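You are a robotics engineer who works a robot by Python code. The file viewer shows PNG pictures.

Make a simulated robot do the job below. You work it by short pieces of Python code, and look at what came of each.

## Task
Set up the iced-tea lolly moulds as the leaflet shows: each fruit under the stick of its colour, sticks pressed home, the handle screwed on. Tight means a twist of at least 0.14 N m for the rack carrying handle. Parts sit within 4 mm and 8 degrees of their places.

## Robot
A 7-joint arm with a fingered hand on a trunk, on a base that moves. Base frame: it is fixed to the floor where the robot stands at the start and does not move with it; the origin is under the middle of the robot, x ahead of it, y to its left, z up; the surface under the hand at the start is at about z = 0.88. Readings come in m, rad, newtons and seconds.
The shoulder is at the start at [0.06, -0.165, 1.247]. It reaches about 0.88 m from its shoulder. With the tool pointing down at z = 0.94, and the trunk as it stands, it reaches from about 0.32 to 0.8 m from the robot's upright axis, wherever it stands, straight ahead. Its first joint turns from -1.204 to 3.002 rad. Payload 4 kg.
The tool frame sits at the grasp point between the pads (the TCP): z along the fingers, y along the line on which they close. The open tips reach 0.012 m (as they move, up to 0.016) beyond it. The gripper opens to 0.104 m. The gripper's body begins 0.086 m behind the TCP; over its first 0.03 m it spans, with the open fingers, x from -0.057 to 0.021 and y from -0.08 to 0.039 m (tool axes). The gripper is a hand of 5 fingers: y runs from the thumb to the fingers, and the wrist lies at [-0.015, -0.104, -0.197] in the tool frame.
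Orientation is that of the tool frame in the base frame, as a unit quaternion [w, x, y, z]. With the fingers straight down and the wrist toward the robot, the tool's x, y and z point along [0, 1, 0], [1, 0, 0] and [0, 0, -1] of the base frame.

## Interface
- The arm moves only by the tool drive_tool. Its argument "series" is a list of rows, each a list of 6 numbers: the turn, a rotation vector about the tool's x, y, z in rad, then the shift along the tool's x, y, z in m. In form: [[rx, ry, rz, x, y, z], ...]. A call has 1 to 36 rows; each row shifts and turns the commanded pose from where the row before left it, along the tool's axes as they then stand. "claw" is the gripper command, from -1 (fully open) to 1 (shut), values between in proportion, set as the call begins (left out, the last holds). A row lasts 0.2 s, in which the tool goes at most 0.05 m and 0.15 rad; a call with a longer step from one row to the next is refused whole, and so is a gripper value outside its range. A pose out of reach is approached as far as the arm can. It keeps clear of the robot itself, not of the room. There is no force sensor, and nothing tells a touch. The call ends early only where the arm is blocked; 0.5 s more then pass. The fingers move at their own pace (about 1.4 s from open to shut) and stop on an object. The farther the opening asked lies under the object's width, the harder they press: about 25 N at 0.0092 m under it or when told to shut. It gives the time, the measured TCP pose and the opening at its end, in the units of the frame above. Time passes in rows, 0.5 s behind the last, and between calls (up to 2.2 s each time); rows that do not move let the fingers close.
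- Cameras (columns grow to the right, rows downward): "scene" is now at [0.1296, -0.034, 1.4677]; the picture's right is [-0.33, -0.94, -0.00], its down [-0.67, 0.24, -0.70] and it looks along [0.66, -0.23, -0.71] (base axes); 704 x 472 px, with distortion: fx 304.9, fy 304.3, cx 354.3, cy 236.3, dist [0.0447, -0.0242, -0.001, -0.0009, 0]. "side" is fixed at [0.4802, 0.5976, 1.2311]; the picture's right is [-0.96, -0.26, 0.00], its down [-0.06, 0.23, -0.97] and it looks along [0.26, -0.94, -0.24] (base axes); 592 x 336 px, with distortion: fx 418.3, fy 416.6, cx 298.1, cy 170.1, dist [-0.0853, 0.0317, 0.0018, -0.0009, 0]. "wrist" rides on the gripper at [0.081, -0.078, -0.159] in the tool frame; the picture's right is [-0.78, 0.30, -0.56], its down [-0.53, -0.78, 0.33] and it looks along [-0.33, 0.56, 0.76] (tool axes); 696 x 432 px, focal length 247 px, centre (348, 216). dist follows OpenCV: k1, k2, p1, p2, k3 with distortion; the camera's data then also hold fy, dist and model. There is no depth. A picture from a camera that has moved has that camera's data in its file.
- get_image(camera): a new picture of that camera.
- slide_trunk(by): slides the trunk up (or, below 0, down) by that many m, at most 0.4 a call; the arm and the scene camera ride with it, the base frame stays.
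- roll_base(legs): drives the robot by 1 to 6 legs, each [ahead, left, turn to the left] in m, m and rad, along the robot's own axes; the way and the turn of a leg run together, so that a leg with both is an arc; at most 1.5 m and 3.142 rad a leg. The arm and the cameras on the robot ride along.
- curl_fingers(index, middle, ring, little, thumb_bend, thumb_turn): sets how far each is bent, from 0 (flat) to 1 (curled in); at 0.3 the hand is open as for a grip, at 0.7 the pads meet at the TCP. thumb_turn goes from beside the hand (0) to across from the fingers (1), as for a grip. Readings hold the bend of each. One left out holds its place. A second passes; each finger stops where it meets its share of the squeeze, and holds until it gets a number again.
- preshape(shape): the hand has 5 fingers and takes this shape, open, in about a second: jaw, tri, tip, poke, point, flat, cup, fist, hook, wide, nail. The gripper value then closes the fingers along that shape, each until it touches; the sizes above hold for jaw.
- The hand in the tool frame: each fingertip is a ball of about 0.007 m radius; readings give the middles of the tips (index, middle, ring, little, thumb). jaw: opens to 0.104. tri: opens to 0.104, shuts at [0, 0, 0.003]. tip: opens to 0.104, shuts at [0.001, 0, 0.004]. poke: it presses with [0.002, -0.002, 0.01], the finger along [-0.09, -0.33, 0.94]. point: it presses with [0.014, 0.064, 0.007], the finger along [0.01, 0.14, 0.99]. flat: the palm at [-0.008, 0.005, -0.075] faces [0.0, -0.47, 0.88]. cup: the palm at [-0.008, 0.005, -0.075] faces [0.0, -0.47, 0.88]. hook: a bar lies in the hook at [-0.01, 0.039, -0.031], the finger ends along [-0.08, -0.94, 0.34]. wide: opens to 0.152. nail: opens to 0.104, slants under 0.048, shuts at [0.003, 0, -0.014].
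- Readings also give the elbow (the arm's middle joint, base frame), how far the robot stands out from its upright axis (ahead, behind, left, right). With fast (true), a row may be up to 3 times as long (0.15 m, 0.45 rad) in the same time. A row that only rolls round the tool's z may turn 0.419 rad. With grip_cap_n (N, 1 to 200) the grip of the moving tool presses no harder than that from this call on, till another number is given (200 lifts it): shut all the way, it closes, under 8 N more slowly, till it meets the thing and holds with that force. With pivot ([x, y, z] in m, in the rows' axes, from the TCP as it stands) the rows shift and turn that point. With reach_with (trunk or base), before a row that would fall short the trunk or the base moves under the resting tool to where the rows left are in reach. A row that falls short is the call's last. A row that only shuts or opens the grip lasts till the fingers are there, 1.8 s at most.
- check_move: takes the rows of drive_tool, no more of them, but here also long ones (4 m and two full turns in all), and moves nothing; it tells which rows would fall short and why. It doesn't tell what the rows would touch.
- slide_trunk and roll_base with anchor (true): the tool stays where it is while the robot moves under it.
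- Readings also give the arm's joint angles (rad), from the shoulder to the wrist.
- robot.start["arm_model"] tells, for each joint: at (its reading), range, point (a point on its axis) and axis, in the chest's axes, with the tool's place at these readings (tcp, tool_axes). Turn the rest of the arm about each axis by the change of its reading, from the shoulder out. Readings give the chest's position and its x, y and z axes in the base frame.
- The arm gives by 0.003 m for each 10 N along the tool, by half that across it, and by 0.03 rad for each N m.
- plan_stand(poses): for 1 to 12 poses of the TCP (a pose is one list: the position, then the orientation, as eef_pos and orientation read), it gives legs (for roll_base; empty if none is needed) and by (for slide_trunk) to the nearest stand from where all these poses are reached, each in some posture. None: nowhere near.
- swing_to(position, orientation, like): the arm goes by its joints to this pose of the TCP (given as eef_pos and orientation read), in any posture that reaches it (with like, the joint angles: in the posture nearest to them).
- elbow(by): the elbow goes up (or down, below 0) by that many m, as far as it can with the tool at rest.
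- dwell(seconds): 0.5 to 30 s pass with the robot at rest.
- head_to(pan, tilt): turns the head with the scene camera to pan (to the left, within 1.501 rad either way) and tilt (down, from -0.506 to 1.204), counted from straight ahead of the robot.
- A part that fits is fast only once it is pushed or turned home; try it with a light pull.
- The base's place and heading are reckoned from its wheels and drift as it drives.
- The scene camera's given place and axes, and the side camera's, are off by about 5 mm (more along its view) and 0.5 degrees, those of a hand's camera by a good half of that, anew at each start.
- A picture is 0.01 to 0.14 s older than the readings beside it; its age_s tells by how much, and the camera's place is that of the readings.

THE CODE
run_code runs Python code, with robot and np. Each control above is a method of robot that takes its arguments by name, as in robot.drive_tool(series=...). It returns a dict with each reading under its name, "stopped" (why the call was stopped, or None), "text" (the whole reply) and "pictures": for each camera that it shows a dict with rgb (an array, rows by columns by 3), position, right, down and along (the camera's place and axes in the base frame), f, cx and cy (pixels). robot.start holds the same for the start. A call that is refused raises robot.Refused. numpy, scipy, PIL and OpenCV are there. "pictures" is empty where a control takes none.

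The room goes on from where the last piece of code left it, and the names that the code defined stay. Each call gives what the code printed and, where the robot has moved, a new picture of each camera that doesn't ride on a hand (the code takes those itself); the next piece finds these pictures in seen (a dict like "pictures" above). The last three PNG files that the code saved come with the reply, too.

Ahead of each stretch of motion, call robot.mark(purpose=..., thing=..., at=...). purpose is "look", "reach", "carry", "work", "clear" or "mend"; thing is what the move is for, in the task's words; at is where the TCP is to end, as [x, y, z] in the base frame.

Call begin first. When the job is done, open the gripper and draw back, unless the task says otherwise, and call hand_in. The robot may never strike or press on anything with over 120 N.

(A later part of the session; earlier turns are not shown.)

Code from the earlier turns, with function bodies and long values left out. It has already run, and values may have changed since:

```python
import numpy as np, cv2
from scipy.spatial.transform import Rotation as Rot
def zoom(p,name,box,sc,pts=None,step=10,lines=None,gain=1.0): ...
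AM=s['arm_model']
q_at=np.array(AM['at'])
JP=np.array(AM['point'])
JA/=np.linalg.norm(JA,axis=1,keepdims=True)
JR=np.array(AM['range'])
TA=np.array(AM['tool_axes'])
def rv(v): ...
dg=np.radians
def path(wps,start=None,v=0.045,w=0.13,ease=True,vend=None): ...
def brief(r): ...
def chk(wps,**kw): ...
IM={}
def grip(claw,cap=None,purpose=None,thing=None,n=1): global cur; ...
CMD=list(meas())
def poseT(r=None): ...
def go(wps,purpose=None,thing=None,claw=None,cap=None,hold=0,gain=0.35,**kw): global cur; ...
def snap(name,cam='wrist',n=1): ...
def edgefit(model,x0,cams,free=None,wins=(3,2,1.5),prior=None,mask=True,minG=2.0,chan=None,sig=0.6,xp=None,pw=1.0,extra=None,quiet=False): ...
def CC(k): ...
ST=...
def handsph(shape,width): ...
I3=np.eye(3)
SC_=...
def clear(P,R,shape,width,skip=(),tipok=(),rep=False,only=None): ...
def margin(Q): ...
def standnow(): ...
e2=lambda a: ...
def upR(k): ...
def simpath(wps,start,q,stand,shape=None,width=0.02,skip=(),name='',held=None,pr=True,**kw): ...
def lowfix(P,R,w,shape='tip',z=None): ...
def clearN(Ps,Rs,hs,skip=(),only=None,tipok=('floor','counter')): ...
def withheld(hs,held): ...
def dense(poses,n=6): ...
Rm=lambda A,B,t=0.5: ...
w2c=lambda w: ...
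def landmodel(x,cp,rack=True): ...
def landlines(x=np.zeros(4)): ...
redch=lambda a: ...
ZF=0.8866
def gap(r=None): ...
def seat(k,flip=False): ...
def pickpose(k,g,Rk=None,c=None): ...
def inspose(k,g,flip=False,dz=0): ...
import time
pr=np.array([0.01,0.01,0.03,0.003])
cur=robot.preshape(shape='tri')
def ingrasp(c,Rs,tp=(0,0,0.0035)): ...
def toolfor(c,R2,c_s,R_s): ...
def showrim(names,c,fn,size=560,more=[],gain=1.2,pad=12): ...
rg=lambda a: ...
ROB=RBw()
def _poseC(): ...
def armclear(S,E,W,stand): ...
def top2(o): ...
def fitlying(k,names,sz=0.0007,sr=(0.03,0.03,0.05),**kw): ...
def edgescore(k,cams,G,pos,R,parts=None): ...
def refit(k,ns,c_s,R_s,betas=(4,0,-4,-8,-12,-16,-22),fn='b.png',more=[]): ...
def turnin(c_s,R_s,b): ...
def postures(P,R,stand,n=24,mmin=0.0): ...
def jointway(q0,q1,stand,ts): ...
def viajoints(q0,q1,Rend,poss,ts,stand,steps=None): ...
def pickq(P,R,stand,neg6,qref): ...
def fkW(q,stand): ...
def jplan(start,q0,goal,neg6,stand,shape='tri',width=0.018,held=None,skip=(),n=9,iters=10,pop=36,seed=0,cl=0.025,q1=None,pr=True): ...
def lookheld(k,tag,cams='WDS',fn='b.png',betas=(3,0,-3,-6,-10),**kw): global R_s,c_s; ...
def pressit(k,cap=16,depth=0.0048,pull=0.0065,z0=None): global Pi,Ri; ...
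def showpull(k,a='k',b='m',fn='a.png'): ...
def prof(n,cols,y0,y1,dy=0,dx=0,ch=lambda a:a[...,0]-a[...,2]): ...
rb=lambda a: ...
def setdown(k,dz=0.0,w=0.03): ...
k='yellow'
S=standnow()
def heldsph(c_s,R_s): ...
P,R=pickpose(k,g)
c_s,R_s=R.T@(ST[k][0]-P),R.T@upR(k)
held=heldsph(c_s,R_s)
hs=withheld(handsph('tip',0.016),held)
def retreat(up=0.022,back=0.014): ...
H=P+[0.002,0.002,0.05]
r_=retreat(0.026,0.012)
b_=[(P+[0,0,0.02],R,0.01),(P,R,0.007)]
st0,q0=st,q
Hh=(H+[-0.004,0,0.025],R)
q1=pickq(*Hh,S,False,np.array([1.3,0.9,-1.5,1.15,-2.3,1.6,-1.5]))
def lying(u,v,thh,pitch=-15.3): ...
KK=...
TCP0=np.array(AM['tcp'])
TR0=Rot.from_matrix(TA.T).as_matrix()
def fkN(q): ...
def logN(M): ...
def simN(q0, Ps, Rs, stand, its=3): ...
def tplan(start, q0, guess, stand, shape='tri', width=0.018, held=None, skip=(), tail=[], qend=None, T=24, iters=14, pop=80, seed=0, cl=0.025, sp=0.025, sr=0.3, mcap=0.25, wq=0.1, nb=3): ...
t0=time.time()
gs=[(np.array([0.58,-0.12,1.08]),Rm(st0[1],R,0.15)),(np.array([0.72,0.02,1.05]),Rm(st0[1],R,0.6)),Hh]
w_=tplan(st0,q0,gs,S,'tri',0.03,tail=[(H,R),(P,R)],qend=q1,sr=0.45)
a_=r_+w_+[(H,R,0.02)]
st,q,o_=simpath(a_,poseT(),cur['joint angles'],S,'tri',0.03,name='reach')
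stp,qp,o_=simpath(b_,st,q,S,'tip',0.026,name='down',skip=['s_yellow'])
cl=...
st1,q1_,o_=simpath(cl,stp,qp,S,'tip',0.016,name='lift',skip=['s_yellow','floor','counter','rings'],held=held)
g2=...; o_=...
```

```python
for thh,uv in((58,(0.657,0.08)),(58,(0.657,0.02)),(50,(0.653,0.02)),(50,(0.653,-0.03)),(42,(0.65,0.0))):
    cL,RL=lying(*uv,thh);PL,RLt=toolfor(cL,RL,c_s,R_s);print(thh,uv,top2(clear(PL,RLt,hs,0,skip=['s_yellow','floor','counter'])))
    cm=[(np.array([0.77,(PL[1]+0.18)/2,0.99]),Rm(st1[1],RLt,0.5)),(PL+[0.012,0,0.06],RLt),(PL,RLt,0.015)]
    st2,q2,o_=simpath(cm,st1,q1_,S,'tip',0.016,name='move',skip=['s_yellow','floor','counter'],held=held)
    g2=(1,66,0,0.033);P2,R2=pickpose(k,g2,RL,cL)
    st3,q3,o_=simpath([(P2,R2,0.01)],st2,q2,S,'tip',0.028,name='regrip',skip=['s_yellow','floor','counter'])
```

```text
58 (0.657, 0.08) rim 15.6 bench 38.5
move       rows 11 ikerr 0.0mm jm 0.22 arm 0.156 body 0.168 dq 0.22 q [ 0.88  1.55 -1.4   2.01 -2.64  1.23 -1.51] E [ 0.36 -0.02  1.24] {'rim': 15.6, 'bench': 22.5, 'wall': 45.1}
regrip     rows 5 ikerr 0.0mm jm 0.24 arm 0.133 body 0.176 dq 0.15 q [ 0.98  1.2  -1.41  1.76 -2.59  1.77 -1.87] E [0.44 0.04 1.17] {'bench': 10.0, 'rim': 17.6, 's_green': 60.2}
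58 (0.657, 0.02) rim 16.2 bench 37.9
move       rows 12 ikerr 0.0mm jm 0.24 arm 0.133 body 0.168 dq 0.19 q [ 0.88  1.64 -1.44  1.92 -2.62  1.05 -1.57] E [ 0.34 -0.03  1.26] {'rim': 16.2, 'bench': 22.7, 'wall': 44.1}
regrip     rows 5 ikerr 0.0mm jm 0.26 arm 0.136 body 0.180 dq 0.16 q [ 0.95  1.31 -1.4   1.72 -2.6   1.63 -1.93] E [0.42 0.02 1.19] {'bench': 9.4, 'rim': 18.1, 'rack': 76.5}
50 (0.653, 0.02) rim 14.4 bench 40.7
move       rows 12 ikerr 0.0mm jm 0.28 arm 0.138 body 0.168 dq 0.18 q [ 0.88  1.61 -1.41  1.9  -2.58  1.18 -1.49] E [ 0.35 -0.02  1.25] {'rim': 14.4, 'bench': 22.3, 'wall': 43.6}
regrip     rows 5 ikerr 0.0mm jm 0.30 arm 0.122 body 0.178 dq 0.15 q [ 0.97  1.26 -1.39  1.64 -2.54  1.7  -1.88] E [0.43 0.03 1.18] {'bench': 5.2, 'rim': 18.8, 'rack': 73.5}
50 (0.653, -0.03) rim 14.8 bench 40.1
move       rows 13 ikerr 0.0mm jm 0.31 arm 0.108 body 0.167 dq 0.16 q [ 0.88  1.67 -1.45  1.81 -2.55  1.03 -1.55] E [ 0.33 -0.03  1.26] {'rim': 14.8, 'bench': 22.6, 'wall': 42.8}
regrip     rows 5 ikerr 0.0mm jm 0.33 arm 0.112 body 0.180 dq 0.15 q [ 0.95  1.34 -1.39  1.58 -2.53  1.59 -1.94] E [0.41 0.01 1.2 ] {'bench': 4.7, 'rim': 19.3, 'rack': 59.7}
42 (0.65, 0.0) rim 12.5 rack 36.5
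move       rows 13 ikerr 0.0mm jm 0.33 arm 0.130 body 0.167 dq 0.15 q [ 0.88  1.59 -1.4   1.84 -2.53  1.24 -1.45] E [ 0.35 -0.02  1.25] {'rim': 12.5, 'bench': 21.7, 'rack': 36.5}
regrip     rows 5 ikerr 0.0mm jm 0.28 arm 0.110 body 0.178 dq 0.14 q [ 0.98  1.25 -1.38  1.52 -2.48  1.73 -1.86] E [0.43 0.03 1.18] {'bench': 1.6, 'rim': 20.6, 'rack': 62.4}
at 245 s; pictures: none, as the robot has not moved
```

```python
go(a_,'reach','yellow stick')
if not cur['stopped']:
    cur=ROB.preshape(shape='tip');brief(cur);snap('Wayellow');CMD[0],CMD[1]=[v.copy() for v in IM['Wayellow']['pose']]
    p2,R2=fitlying(k,['Wayellow']);zoom(CC('Wayellow'),'a.png',(0,0,696,432),1.8,lines=landlines()[:6],gain=1.3,step=50)
```

```text
t 251.1 P [0.8491 0.1665 0.9525] w 0.029 stop None q [1.239, 0.859, -1.325, 1.15, -2.496, 1.688, -1.562] elb [0.527 0.13  1.175]
  err mm [-0.2  1.4 -0.8] deg [ 0.23 -0.11  0.26] rows 29  eef-cam [ 1.6  0.3 -0.7]
t 252.0 P [0.849  0.1666 0.9526] w 0.0931 stop None q [1.239, 0.86, -1.323, 1.15, -2.496, 1.688, -1.562] elb [0.524 0.132 1.176]
n [144] med 0.28 d [-0.5  0.2  0.3] [ 1.2 -2.3 -0.2] offs [ 0. -0.] sd [0.3 0.5 0.6 1.3 0.9 0.6]
pos [0.8306 0.155  0.9051] h [ 0.872  0.438 -0.219] x [-0.448  0.894  0.005]
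at 252 s; pictures: scene, side, b.png, a.png
```

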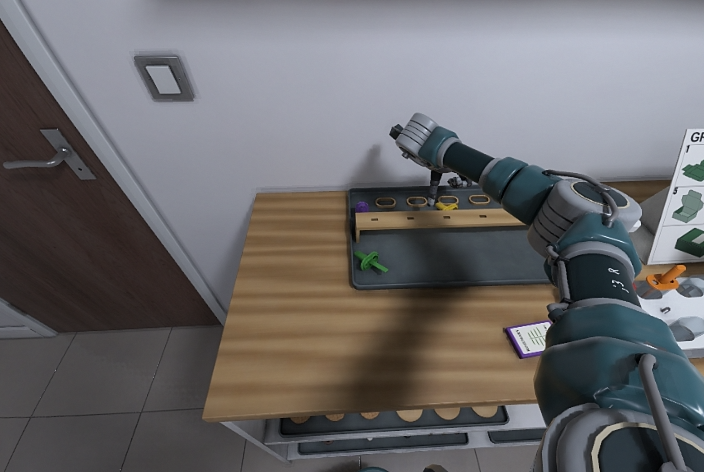

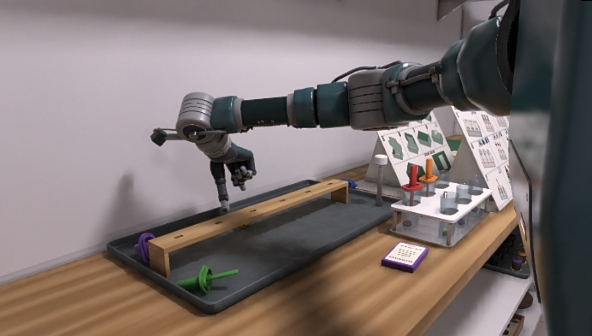

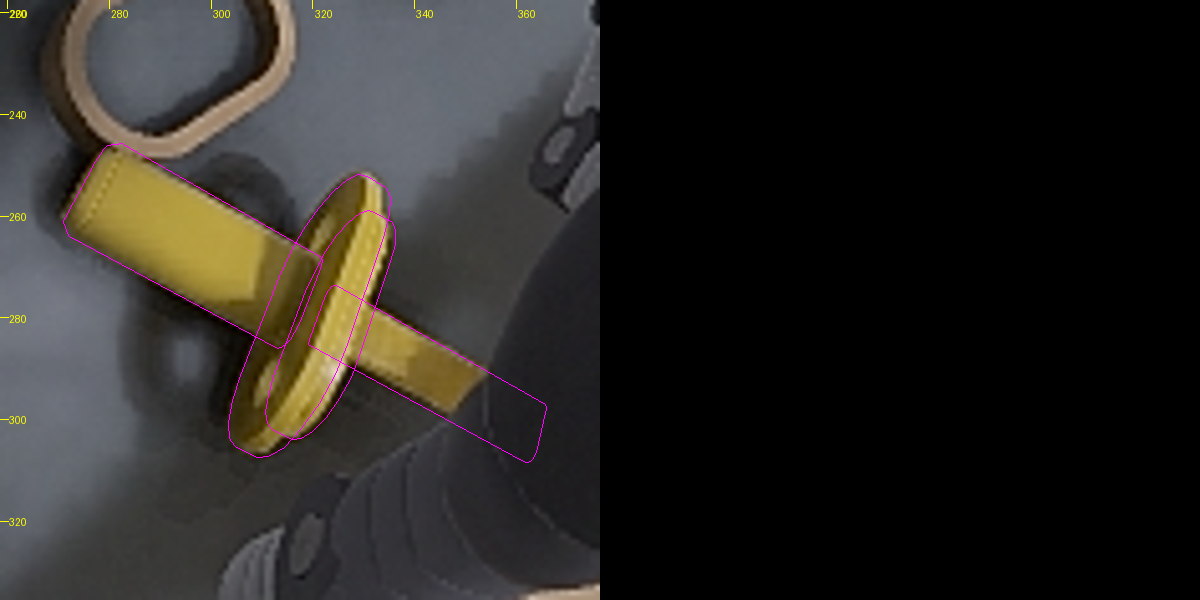

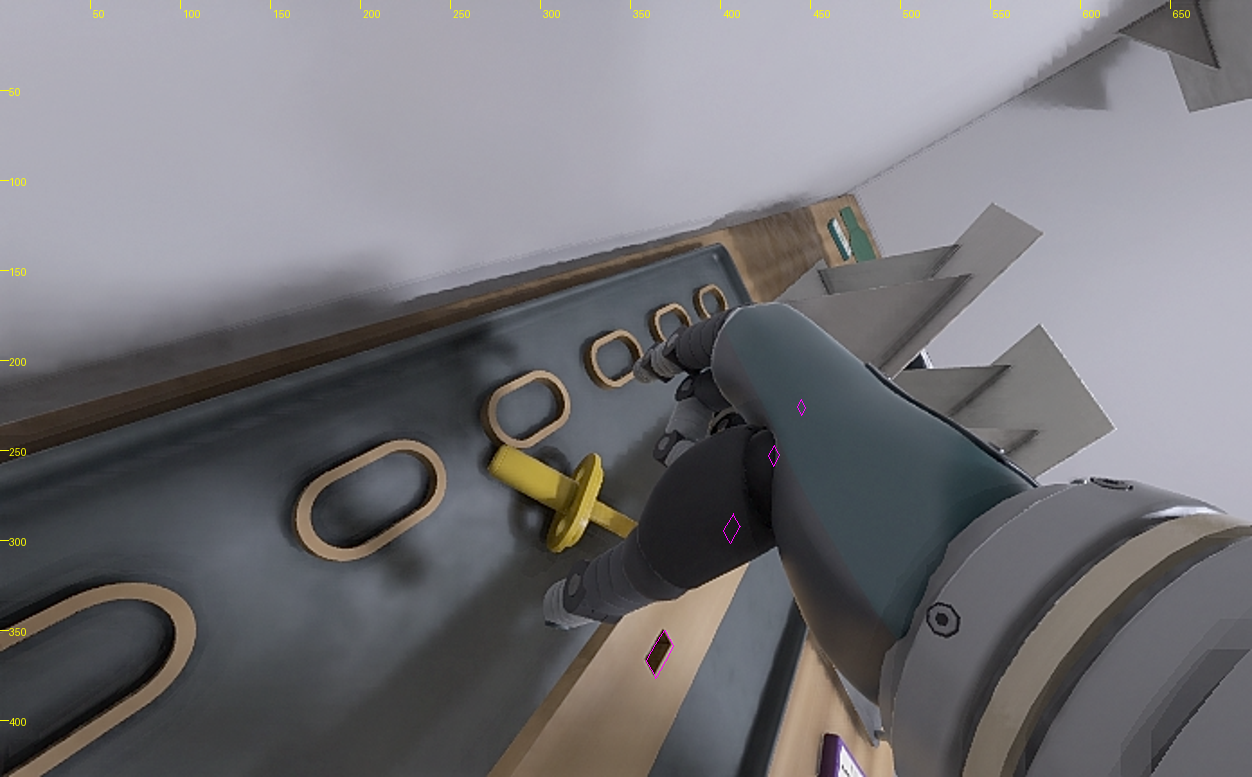

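```python
ST[k][0],ST[k][1]=p2,Rm(upR(k),R2,0.6)
g=(1,94,4,0.0185);P,R=pickpose(k,g);print(P,clear(P,R,'tip',0.027,rep=True,skip=['s_yellow']))
b_=[(P+[0,0,0.022],R,0.006),(P,R,0.008)]
go(b_,'reach','yellow stick',claw=w2c(0.026));snap('Wbyellow')
Pt,Rt=IM['Wbyellow']['pose'];p3,R3=fitlying(k,['Wbyellow']);c_s,R_s=Rt.T@(p3-Pt),Rt.T@R3;ingrasp(c_s,R_s)
```

```text
[0.847  0.1635 0.9042] {'rings': np.float64(2.5), 'floor': np.float64(6.0), 'counter': np.float64(10.1), 'bench': np.float64(17.7), 'wall': np.float64(26.5)}
t 254.2 P [0.8483 0.1622 0.9043] w 0.0276 stop None q [1.171, 0.829, -1.328, 1.068, -2.482, 1.593, -1.522] elb [0.522 0.14  1.158]
  err mm [ 0.4 -0.6 -0.1] deg [ 0.08 -0.16 -0.18] rows 9  eef-cam [ 1.7 -1.5  0.4]
n [80] med 0.24 d [ 0.1  0.  -0.1] [ 0.2  0.5 -0.8] offs [-0.  0.] sd [0.3 0.6 0.7 1.5 1.2 0.7]
pos [0.8306 0.155  0.9051] h [ 0.871  0.427 -0.242] x [-0.438  0.899  0.012]
  tips centre in stick frame mm [-0.3  0.1 18.5]  beta 94.5  h.y 0.5  rho 4.5
at 254 s; pictures: scene, side, b.png
```

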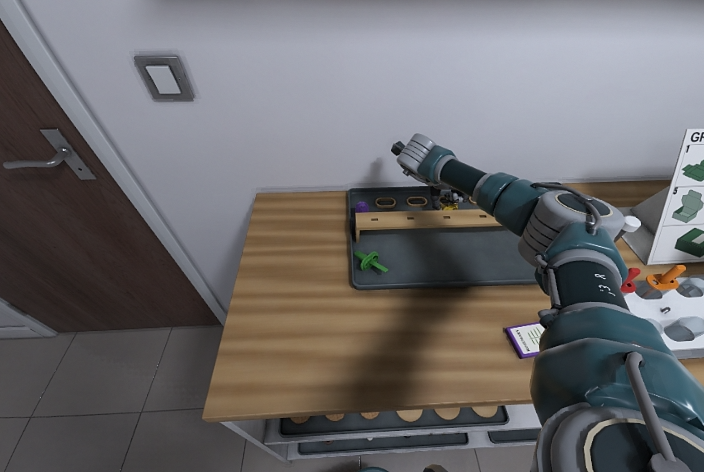

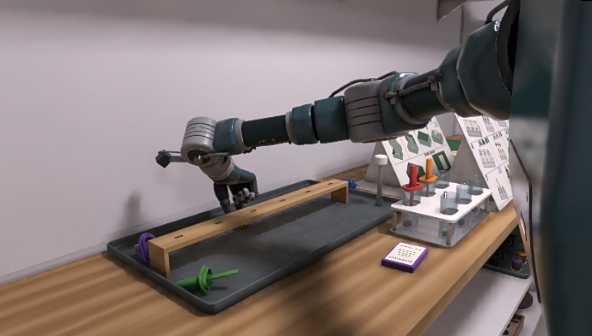

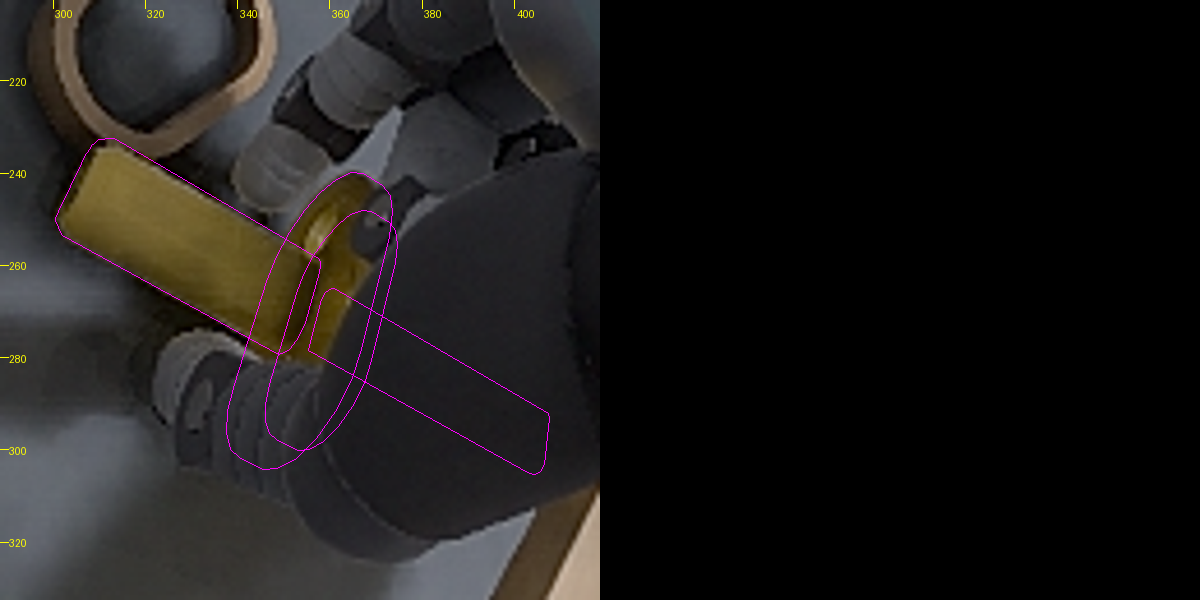

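```python
CMD[0],CMD[1]=Pt.copy(),Rt.copy()
grip(1,10,'reach','yellow stick');print(gap());P,R=poseT();held=heldsph(c_s,R_s)
cl=[(P+[0.001,0.003,0.009],R,0.006),(P+[0.021,0.010,0.018],rv([0,0,0.08])@R,0.012),(P+[0.022,0.014,0.062],rv([0,0,0.2])@R,0.025)]
st1,q1_,o_=simpath(cl,poseT(),cur['joint angles'],S,'tip',0.016,name='lift',skip=['s_yellow','floor','counter','rings'],held=held)
if gap()>0.012:
    go(cl,'carry','yellow stick');print(cur['fingertips']);lookheld(k,'l','WD')
```

```text
t 255.7 P [0.8481 0.1622 0.9047] w 0.0146 stop None q [1.171, 0.829, -1.328, 1.068, -2.482, 1.593, -1.522] elb [0.524 0.135 1.16 ]
  tips [[0.0012, 0.0136, 0.0048], [-0.0085, -0.0046, -0.0522], [-0.0251, -0.0073, -0.0602], [-0.0358, -0.0079, -0.0654], [0.0004, -0.0132, 0.0034]] [0.65, 0.96, 0.98, 0.99, 0.65, 1.0]
0.0125
lift       rows 7 ikerr 0.0mm jm 0.38 arm 0.117 body 0.160 dq 0.07 q [ 1.27  0.86 -1.32  1.12 -2.47  1.56 -1.73] E [0.53 0.13 1.18] {'bench': 5.6, 'wall': 16.6, 'rim': 45.1}
t 257.6 P [0.8695 0.1777 0.9679] w 0.0142 stop None q [1.276, 0.866, -1.335, 1.15, -2.478, 1.576, -1.714] elb [0.523 0.132 1.184]
  err mm [-0.1  1.4  1.1] deg [-0.44 -0.05  0.09] rows 7  eef-cam [ 0.4 -1.7  1.2]
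[[0.0012, 0.0136, 0.0048], [-0.0079, -0.0023, -0.0584], [-0.0242, -0.0037, -0.066], [-0.0371, -0.0059, -0.0697], [0.0004, -0.0132, 0.0034]]
n [51, 71] med 0.28 d [ 0.6 -1.8 -0.5] [4.  3.7 0.6] offs [ 0. -0. -0. -0.] sd [0.5 0.9 0.9 2.3 1.8 1.3]
   start (0, 0.002) 67.4 -> 68.9
n [49, 72] med 0.29 d [ 0.4 -1.8 -1.3] [5.7 1.4 0.5] offs [ 0. -0. -0.  0.] sd [0.5 0.9 0.9 2.3 1.8 1.3]
   start (3, 0.002) 64.0 -> 69.4
n [50, 71] med 0.27 d [ 0.4 -1.8 -2.2] [4.  3.4 0.9] offs [ 0.  -0.   0.   0.1] sd [0.5 0.9 0.9 2.3 1.9 1.3]
   start (0, 0) 62.6 -> 68.9
  tips centre in stick frame mm [ 1.2  2.7 18.8]  beta 94.9  h.y -1.3  rho 9.5
at 258 s; pictures: scene, side, b.png
```

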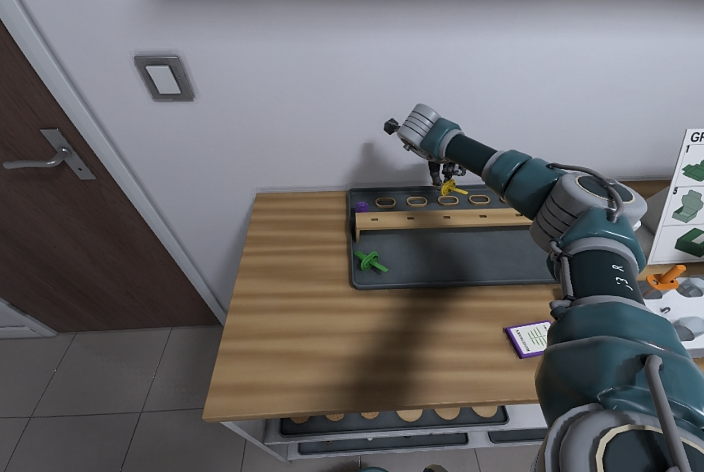

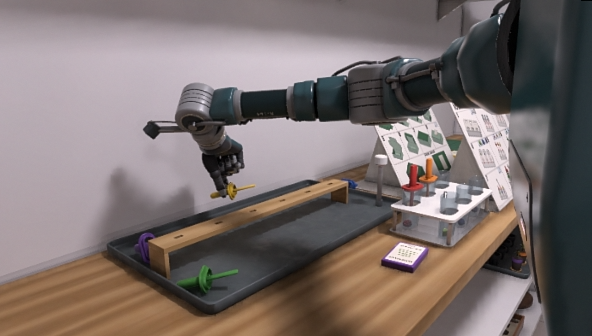

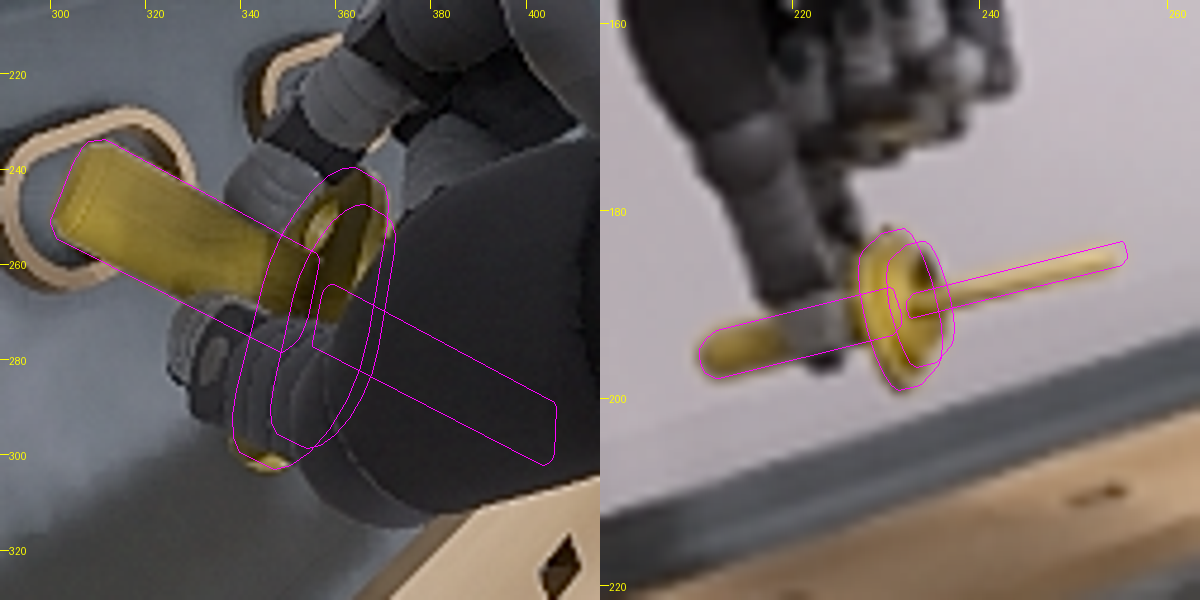

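```python
c0_,R0s=Rt.T@(p3-Pt),Rt.T@R3;c_s,R_s=0.5*(c_s+c0_),Rm(R0s,R_s,0.6);ingrasp(c_s,R_s);held=heldsph(c_s,R_s)
cL,RL=lying(0.656,0.03,62,-14.5);PL,RLt=toolfor(cL+[0,0,0.0003],RL,c_s,R_s);P0,Ra=poseT()
cm=[(np.array([0.78,0.115,0.995]),Rm(Ra,RLt,0.45)),(PL+[0.022,0.012,0.07],Rm(Ra,RLt,0.95)),(PL+[0.002,0,0.02],RLt,0.025),(PL,RLt,0.008)]
st2,q2,o_=simpath(cm,poseT(),cur['joint angles'],S,'tip',0.016,name='move',skip=['s_yellow','floor','counter'],held=held);chk(cm)
go(cm,'carry','yellow stick')
grip(w2c(0.028),purpose='carry',thing='yellow stick')
ST[k][0],ST[k][1]=cL,RL
snap('Wryellow');snap('Dryellow','side',3);snap('Sryellow','scene',3);CMD[0],CMD[1]=[v.copy() for v in IM['Wryellow']['pose']]
p2,R2=fitlying(k,['Wryellow','Dryellow','Sryellow'],sr=(0.06,0.06,0.08));Pt,Rt=poseT();ingrasp(Rt.T@(p2-Pt),Rt.T@R2)
```

```text
tips centre in stick frame mm [ 0.4  1.5 18.7]  beta 94.7  h.y -0.6  rho 7.5
move       rows 11 ikerr 0.0mm jm 0.17 arm 0.138 body 0.169 dq 0.22 q [ 0.97  1.66 -1.55  1.96 -2.69  1.02 -1.55] E [ 0.33 -0.03  1.26] {'rim': 14.4, 'bench': 26.8, 'wall': 40.7}
every row is in reach
fingertips at the last pose, as now bent (base frame): [[0.63, -0.247, 0.903], [0.616, -0.227, 0.962], [0.603, -0.235, 0.973], [0.592, -0.239, 0.979], [0.613, -0.227, 0.9]]
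t 260.3 P [0.6633 0.048  0.9051] w 0.0149 stop None q [0.942, 1.66, -1.508, 1.977, -2.688, 1.044, -1.559] elb [ 0.327 -0.028  1.255]
  err mm [-0.3  0.3  0.2] deg [ 0.05  0.21 -0.13] rows 11  eef-cam [-1.4  1.  -0.2]
t 261.8 P [0.6633 0.048  0.9048] w 0.0301 stop None q [0.942, 1.658, -1.508, 1.977, -2.688, 1.044, -1.559] elb [ 0.327 -0.028  1.255]
  tips [[0.0006, 0.0212, 0.0044], [-0.0079, -0.0044, -0.0495], [-0.0239, -0.0061, -0.0577], [-0.0372, -0.0081, -0.0627], [-0.0001, -0.0217, 0.0016]] [0.59, 0.94, 0.97, 0.97, 0.58, 1.0]
n [72, 84, 23] med 0.29 d [ 0.4 -0.1  0.1] [-1.8 -3.2 -1. ] offs [ 0.  -0.   0.1 -0.1 -0.   0.3] sd [0.3 0.6 0.6 1.4 2.1 0.9]
pos [0.6564 0.0299 0.9046] h [ 0.484  0.838 -0.251] x [-0.873  0.484 -0.064]
  tips centre in stick frame mm [ 1.5  1.8 18.6]  beta 95.0  h.y 1.3  rho 4.1
at 262 s; pictures: scene, side, b.png
```

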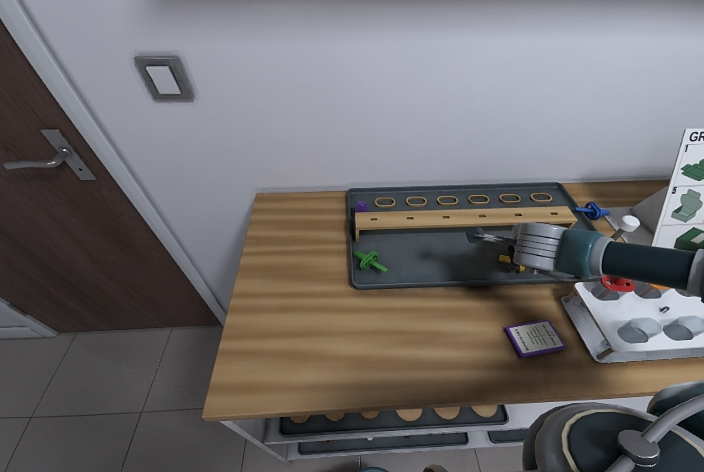

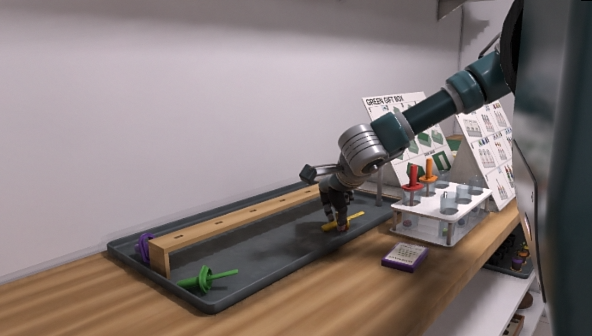

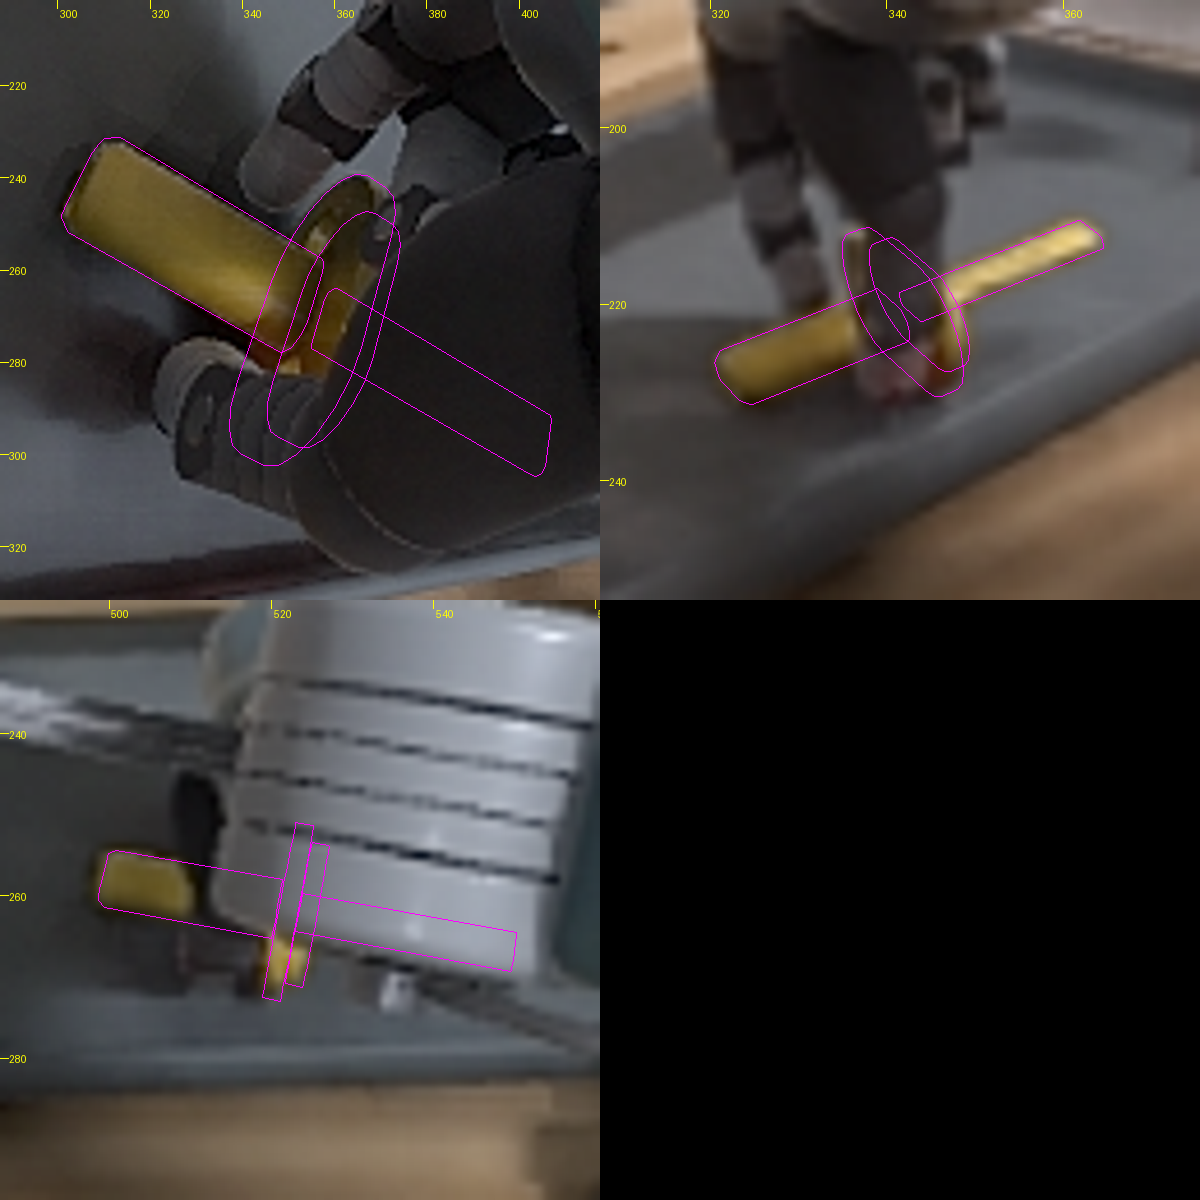

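```python
ST[k][0],ST[k][1]=p2,R2
g=(1,65,-2,0.033);P,R=pickpose(k,g);P=lowfix(P-[0,0,0.0007],R,0.028,'tip',ZF+0.0003);print(P-pickpose(k,g)[0],clear(P,R,'tip',0.028,rep=True,skip=['s_yellow']))
simpath([(P,R,0.01)],poseT(),cur['joint angles'],S,'tip',0.028,name='regrip',skip=['floor','counter'])
go([(P,R,0.01)],'reach','yellow stick');snap('Wsyellow');snap('Dsyellow','side',3)
Pt,Rt=IM['Wsyellow']['pose'];CMD[0],CMD[1]=Pt.copy(),Rt.copy();p3,R3=fitlying(k,['Wsyellow','Dsyellow'],sr=(0.02,0.02,0.03));c_s,R_s=Rt.T@(p3-Pt),Rt.T@R3;ingrasp(c_s,R_s)
```

```text
[ 0.      0.     -0.0007] {'floor': np.float64(1.4), 'counter': np.float64(5.5), 'bench': np.float64(13.8), 'rim': np.float64(25.2), 's_green': np.float64(83.8)}
regrip     rows 6 ikerr 0.0mm jm 0.19 arm 0.140 body 0.180 dq 0.14 q [ 1.    1.31 -1.48  1.77 -2.63  1.63 -1.89] E [0.42 0.02 1.19] {'s_yellow': 4.1, 'bench': 13.8, 'rim': 15.6}
t 263.4 P [0.6732 0.0604 0.8993] w 0.0301 stop None q [0.991, 1.309, -1.466, 1.785, -2.637, 1.655, -1.894] elb [0.417 0.017 1.192]
  err mm [-0.2  1.   0.8] deg [-0.    0.04 -0.07] rows 6  eef-cam [-0.1 -0.2  0.4]
n [49, 84] med 0.32 d [ 0.3 -0.3 -0.2] [-0.5  0.   0.2] offs [-0.  -0.   0.5 -0.5] sd [0.3 1.2 0.5 0.7 1.  0.7]
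pos [0.6567 0.0295 0.9044] h [ 0.48   0.838 -0.259] x [-0.874  0.48  -0.068]
  tips centre in stick frame mm [ 0.8  0.6 33.6]  beta 65.4  h.y -0.2  rho -2.3
at 263 s; pictures: scene, side, b.png
```

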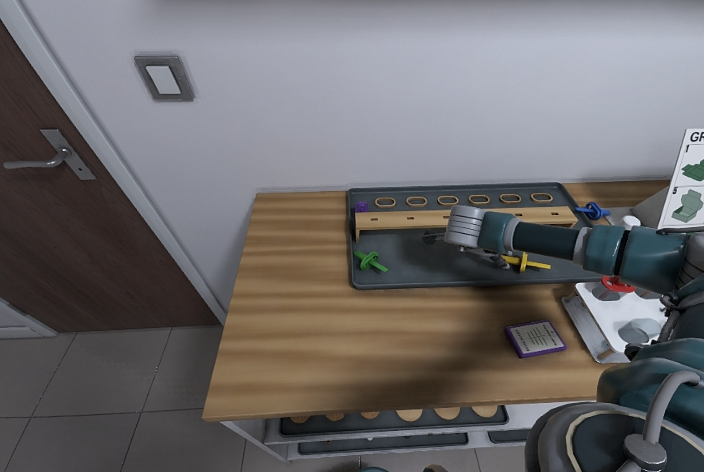

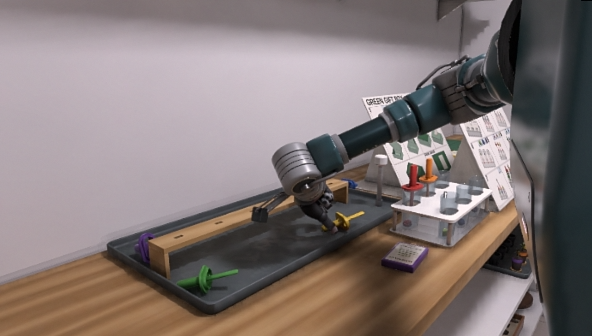

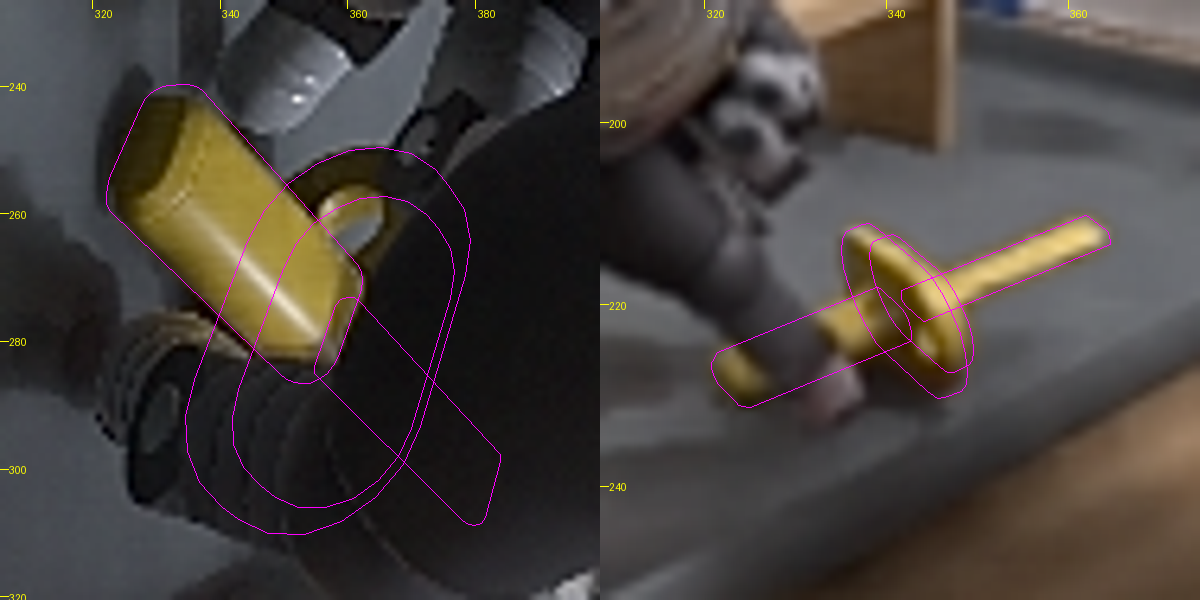

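```python
grip(1,12,'reach','yellow stick');print(gap());P,R=poseT();held=heldsph(c_s,R_s)
Pi,Ri=toolfor(*seat(k),c_s,R_s);Hi=Pi+[0,0,0.063];print(clear(Pi,Ri,'tip',0.028,rep=True,skip=['s_yellow']))
cl=[(P+[0,0,0.02],R,0.01)]
st1,q1_,o_=simpath(cl,poseT(),cur['joint angles'],S,'tip',0.016,name='lift',skip=['s_yellow','floor','counter'],held=held)
gs=[(P+[-0.01,-0.01,0.1],Rm(R,Ri,0.15)),(np.array([0.62,-0.06,1.10]),Rm(R,Ri,0.5)),(Hi+[0.03,0.06,0.05],Rm(R,Ri,0.85)),(Hi,Ri)]
w_=tplan(st1,q1_,gs,S,'tip',0.016,held=held,skip=['s_yellow'],tail=[(Pi,Ri)],sr=0.35,iters=16)
c2=cl+w_
st,q,o_=simpath(c2,poseT(),cur['joint angles'],S,'tip',0.016,name='carry',skip=['s_yellow','floor','counter'],held=held);print(o_[::2,[0,1,2,3,4,5,6,8,9,10]].round(2))
st,q,o2=simpath([(Pi,Ri,0.012)],st,q,S,'tip',0.016,name='ins',skip=['s_yellow']);chk(c2+[(Pi,Ri)])
```

```text
t 264.7 P [0.673  0.0601 0.8993] w 0.0164 stop None q [0.991, 1.311, -1.466, 1.785, -2.637, 1.653, -1.892] elb [0.417 0.017 1.192]
  tips [[0.0013, 0.0121, 0.0039], [-0.0077, -0.0043, -0.05], [-0.0251, -0.0065, -0.0568], [-0.0353, -0.0076, -0.0636], [-0.0009, -0.0156, 0.0027]] [0.66, 0.95, 0.96, 0.97, 0.63, 1.0]
0.0134
{'cups': np.float64(8.7), 'leaflet': np.float64(20.5), 's_orange': np.float64(37.8), 'rack': np.float64(39.1), 'counter': np.float64(101.1)}
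lift       rows 4 ikerr 0.0mm jm 0.23 arm 0.141 body 0.180 dq 0.01 q [ 1.01  1.33 -1.45  1.8  -2.62  1.67 -1.92] E [0.42 0.01 1.2 ] {'bench': 14.6, 'rim': 15.1, 'rack': 57.5}
tplan cost 0.988 qend [ 0.95  2.11 -2.03  1.61 -0.9  -0.62 -1.95] margin 0.28 path [[0.668, 0.025, 0.983], [0.657, -0.004, 1.022], [0.64, -0.037, 1.058], [0.63, -0.062, 1.075], [0.625, -0.096, 1.085], [0.613, -0.146, 1.096], [0.587, -0.193, 1.105], [0.543, -0.238, 1.074]]
carry      rows 21 ikerr 0.0mm jm 0.23 arm 0.141 body 0.143 dq 0.28 q [ 0.84  2.24 -1.85  1.69 -0.87 -0.51 -1.96] E [ 0.18 -0.01  1.38] {'cups': 11.2, 'bench': 14.6, 'rim': 15.1}
[[ 0.99  1.31 -1.46  1.78 -2.63  1.64 -1.9   0.23  0.14  0.18]
 [ 1.02  1.38 -1.43  1.84 -2.6   1.62 -1.9   0.26  0.15  0.18]
 [ 1.04  1.62 -1.38  1.96 -2.5   1.36 -1.85  0.36  0.17  0.18]
 [ 1.07  1.83 -1.39  1.98 -2.38  1.03 -1.83  0.48  0.17  0.18]
 [ 1.11  1.99 -1.43  1.95 -2.2   0.73 -1.86  0.56  0.17  0.17]
 [ 1.14  2.11 -1.48  1.91 -1.95  0.49 -1.93  0.45  0.18  0.16]
 [ 1.19  2.2  -1.55  1.86 -1.7   0.31 -2.01  0.37  0.19  0.15]
 [ 1.28  2.24 -1.66  1.82 -1.55  0.17 -2.    0.33  0.19  0.15]
 [ 1.41  2.27 -1.75  1.72 -1.39  0.11 -2.03  0.29  0.18  0.14]
 [ 0.91  2.28 -1.72  1.7  -1.11 -0.3  -1.88  0.29  0.2   0.14]
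 [ 0.84  2.24 -1.85  1.69 -0.87 -0.51 -1.96  0.33  0.18  0.15]]
ins        rows 7 ikerr 0.0mm jm 0.34 arm 0.128 body 0.149 dq 0.03 q [ 0.91  2.1  -2.02  1.61 -0.9  -0.64 -1.93] E [ 0.2  -0.03  1.34] {'cups': 8.7, 'leaflet': 24.4, 'rack': 39.1}
every row is in reach
fingertips at the last pose, as now bent (base frame): [[0.391, -0.458, 1.009], [0.348, -0.423, 1.024], [0.337, -0.415, 1.011], [0.328, -0.41, 1.004], [0.4, -0.431, 1.009]]
at 265 s; pictures: scene, side
```

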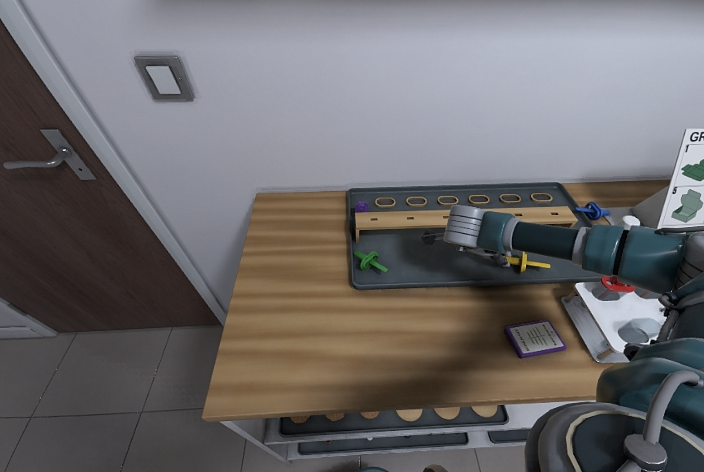

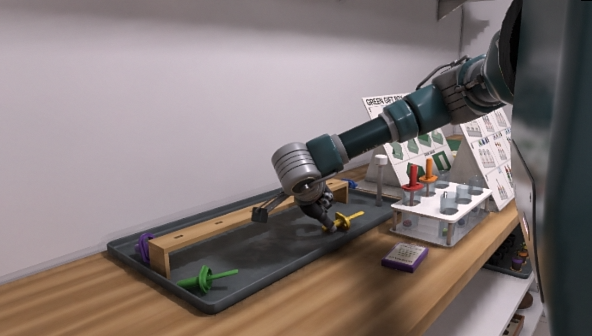

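```python
def robust(wps,start,q0,n=12,s=0.03,seed=0):
    rng=np.random.default_rng(seed);rows,Q,RR=path(wps,start=start);out=[]
    for i in range(n):
        w=rng.standard_normal(3)*0.008;Qn,err,X=simN(np.array(q0)+rng.standard_normal(7)*s,(Q+rng.standard_normal(3)*0.002)[None],(rv(w)@RR)[None],standnow(),its=4);out.append(np.r_[Qn[0,-1],margin(Qn[0]).min()])
    out=np.array(out);print('robust q range',out.min(0).round(2),out.max(0).round(2))
robust(c2,poseT(),cur['joint angles'])
simpath(c2,poseT(),cur['joint angles'],S,'tip',0.016,name='droop',skip=['s_yellow','floor','counter','cups','bench','rim'],held=heldsph(*turnin(c_s,R_s,-14)))
simpath(c2,poseT(),cur['joint angles'],S,'tip',0.016,name='nom',skip=['s_yellow','floor','counter','cups','bench','rim'],held=held);None
```

```text
robust q range [ 0.8   2.23 -1.87  1.68 -0.91 -0.53 -2.01  0.22] [ 0.9   2.25 -1.83  1.71 -0.83 -0.49 -1.93  0.24]
droop      rows 21 ikerr 0.0mm jm 0.23 arm 0.141 body 0.143 dq 0.28 q [ 0.84  2.24 -1.85  1.69 -0.87 -0.51 -1.96] E [ 0.18 -0.01  1.38] {'handle': 24.1, 'leaflet': 30.9, 's_orange': 45.9}
nom        rows 21 ikerr 0.0mm jm 0.23 arm 0.141 body 0.143 dq 0.28 q [ 0.84  2.24 -1.85  1.69 -0.87 -0.51 -1.96] E [ 0.18 -0.01  1.38] {'leaflet': 30.9, 'handle': 38.2, 's_orange': 41.4}
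at 265 s; pictures: none, as the robot has not moved
```

```python
go(c2,'carry','yellow stick');print(cur['fingertips'])
robot.mark(purpose='look',thing='rack',at=cur['eef_pos']);cur=ROB.head_to(pan=-0.85,tilt=0.8);brief(cur)
lookheld(k,'h',betas=(4,0,-4,-8,-12,-18))
for n in('Wh'+k,'Sh'+k):
    x=edgefit(landmodel,np.zeros(4),[CC(n)],free=[0,1,2],wins=(4,2.5,1.5),chan=redch,prior=pr*[1,1,0.1,1]);print(n,(x*1000).round(1))
showrim(['Wh'+k,'Dh'+k,'Sh'+k,'Wx2'],seat(k)[0],'a.png')
```

```text
t 270.0 P [ 0.5437 -0.2385  1.075 ] w 0.0149 stop None q [1.962, 2.498, -1.836, 1.71, -2.372, 0.403, -1.316] elb [0.074 0.021 1.144]
  err mm [ 0.3 -0.6  0.2] deg [-0.12 -0.34  0.24] rows 21  eef-cam [ 0.2 -0.3  1.1]
[[0.0013, 0.0121, 0.0039], [-0.0088, -0.0017, -0.0589], [-0.0246, -0.0036, -0.0649], [-0.0367, -0.0049, -0.071], [0.001, -0.0152, 0.0017]]
t 271.4 P [ 0.5437 -0.2385  1.075 ] w 0.0149 stop None q [1.962, 2.498, -1.836, 1.71, -2.372, 0.403, -1.316] elb [0.074 0.021 1.144]
n [39, 59, 68] med 0.23 d [-1.   1.9  1.6] [-0.7 -0.4  0.3] offs [-0.   0.  -0.  -0.2  0.2  0.1] sd [0.7 0.6 0.8 0.6 0.6 2.5]
   start (0, 0.002) 84.8 -> 95.1
n [39, 59, 68] med 0.21 d [0.6 2.1 1. ] [-0.8 -0.5  0. ] offs [-0.   0.  -0.1 -0.2  0.1  0.1] sd [0.7 0.6 0.8 0.6 0.6 2.6]
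   start (0, 0) 70.7 -> 96.0
n [40, 60, 68] med 0.23 d [-1.5  2.   0.8] [-0.9  3.3 -0.5] offs [-0.   0.  -0.1 -0.1  0.2  0.2] sd [0.7 0.6 0.8 0.6 0.6 2.6]
   start (-4, 0) 70.5 -> 97.3
  tips centre in stick frame mm [-1.8  1.  32.6]  beta 64.8  h.y -1.0  rho -2.9
stick - seat [ 1.2  1.6 64.1] [-0.9 -0.9 -0.4] gap 0.013
n [13] med 0.16
Whyellow [-0.5  0.8 -0.2  0. ]
n [126] med 0.19
Shyellow [ 0.6  0.3 -1.   0. ]
at 271 s; pictures: scene, side, b.png, a.png
```

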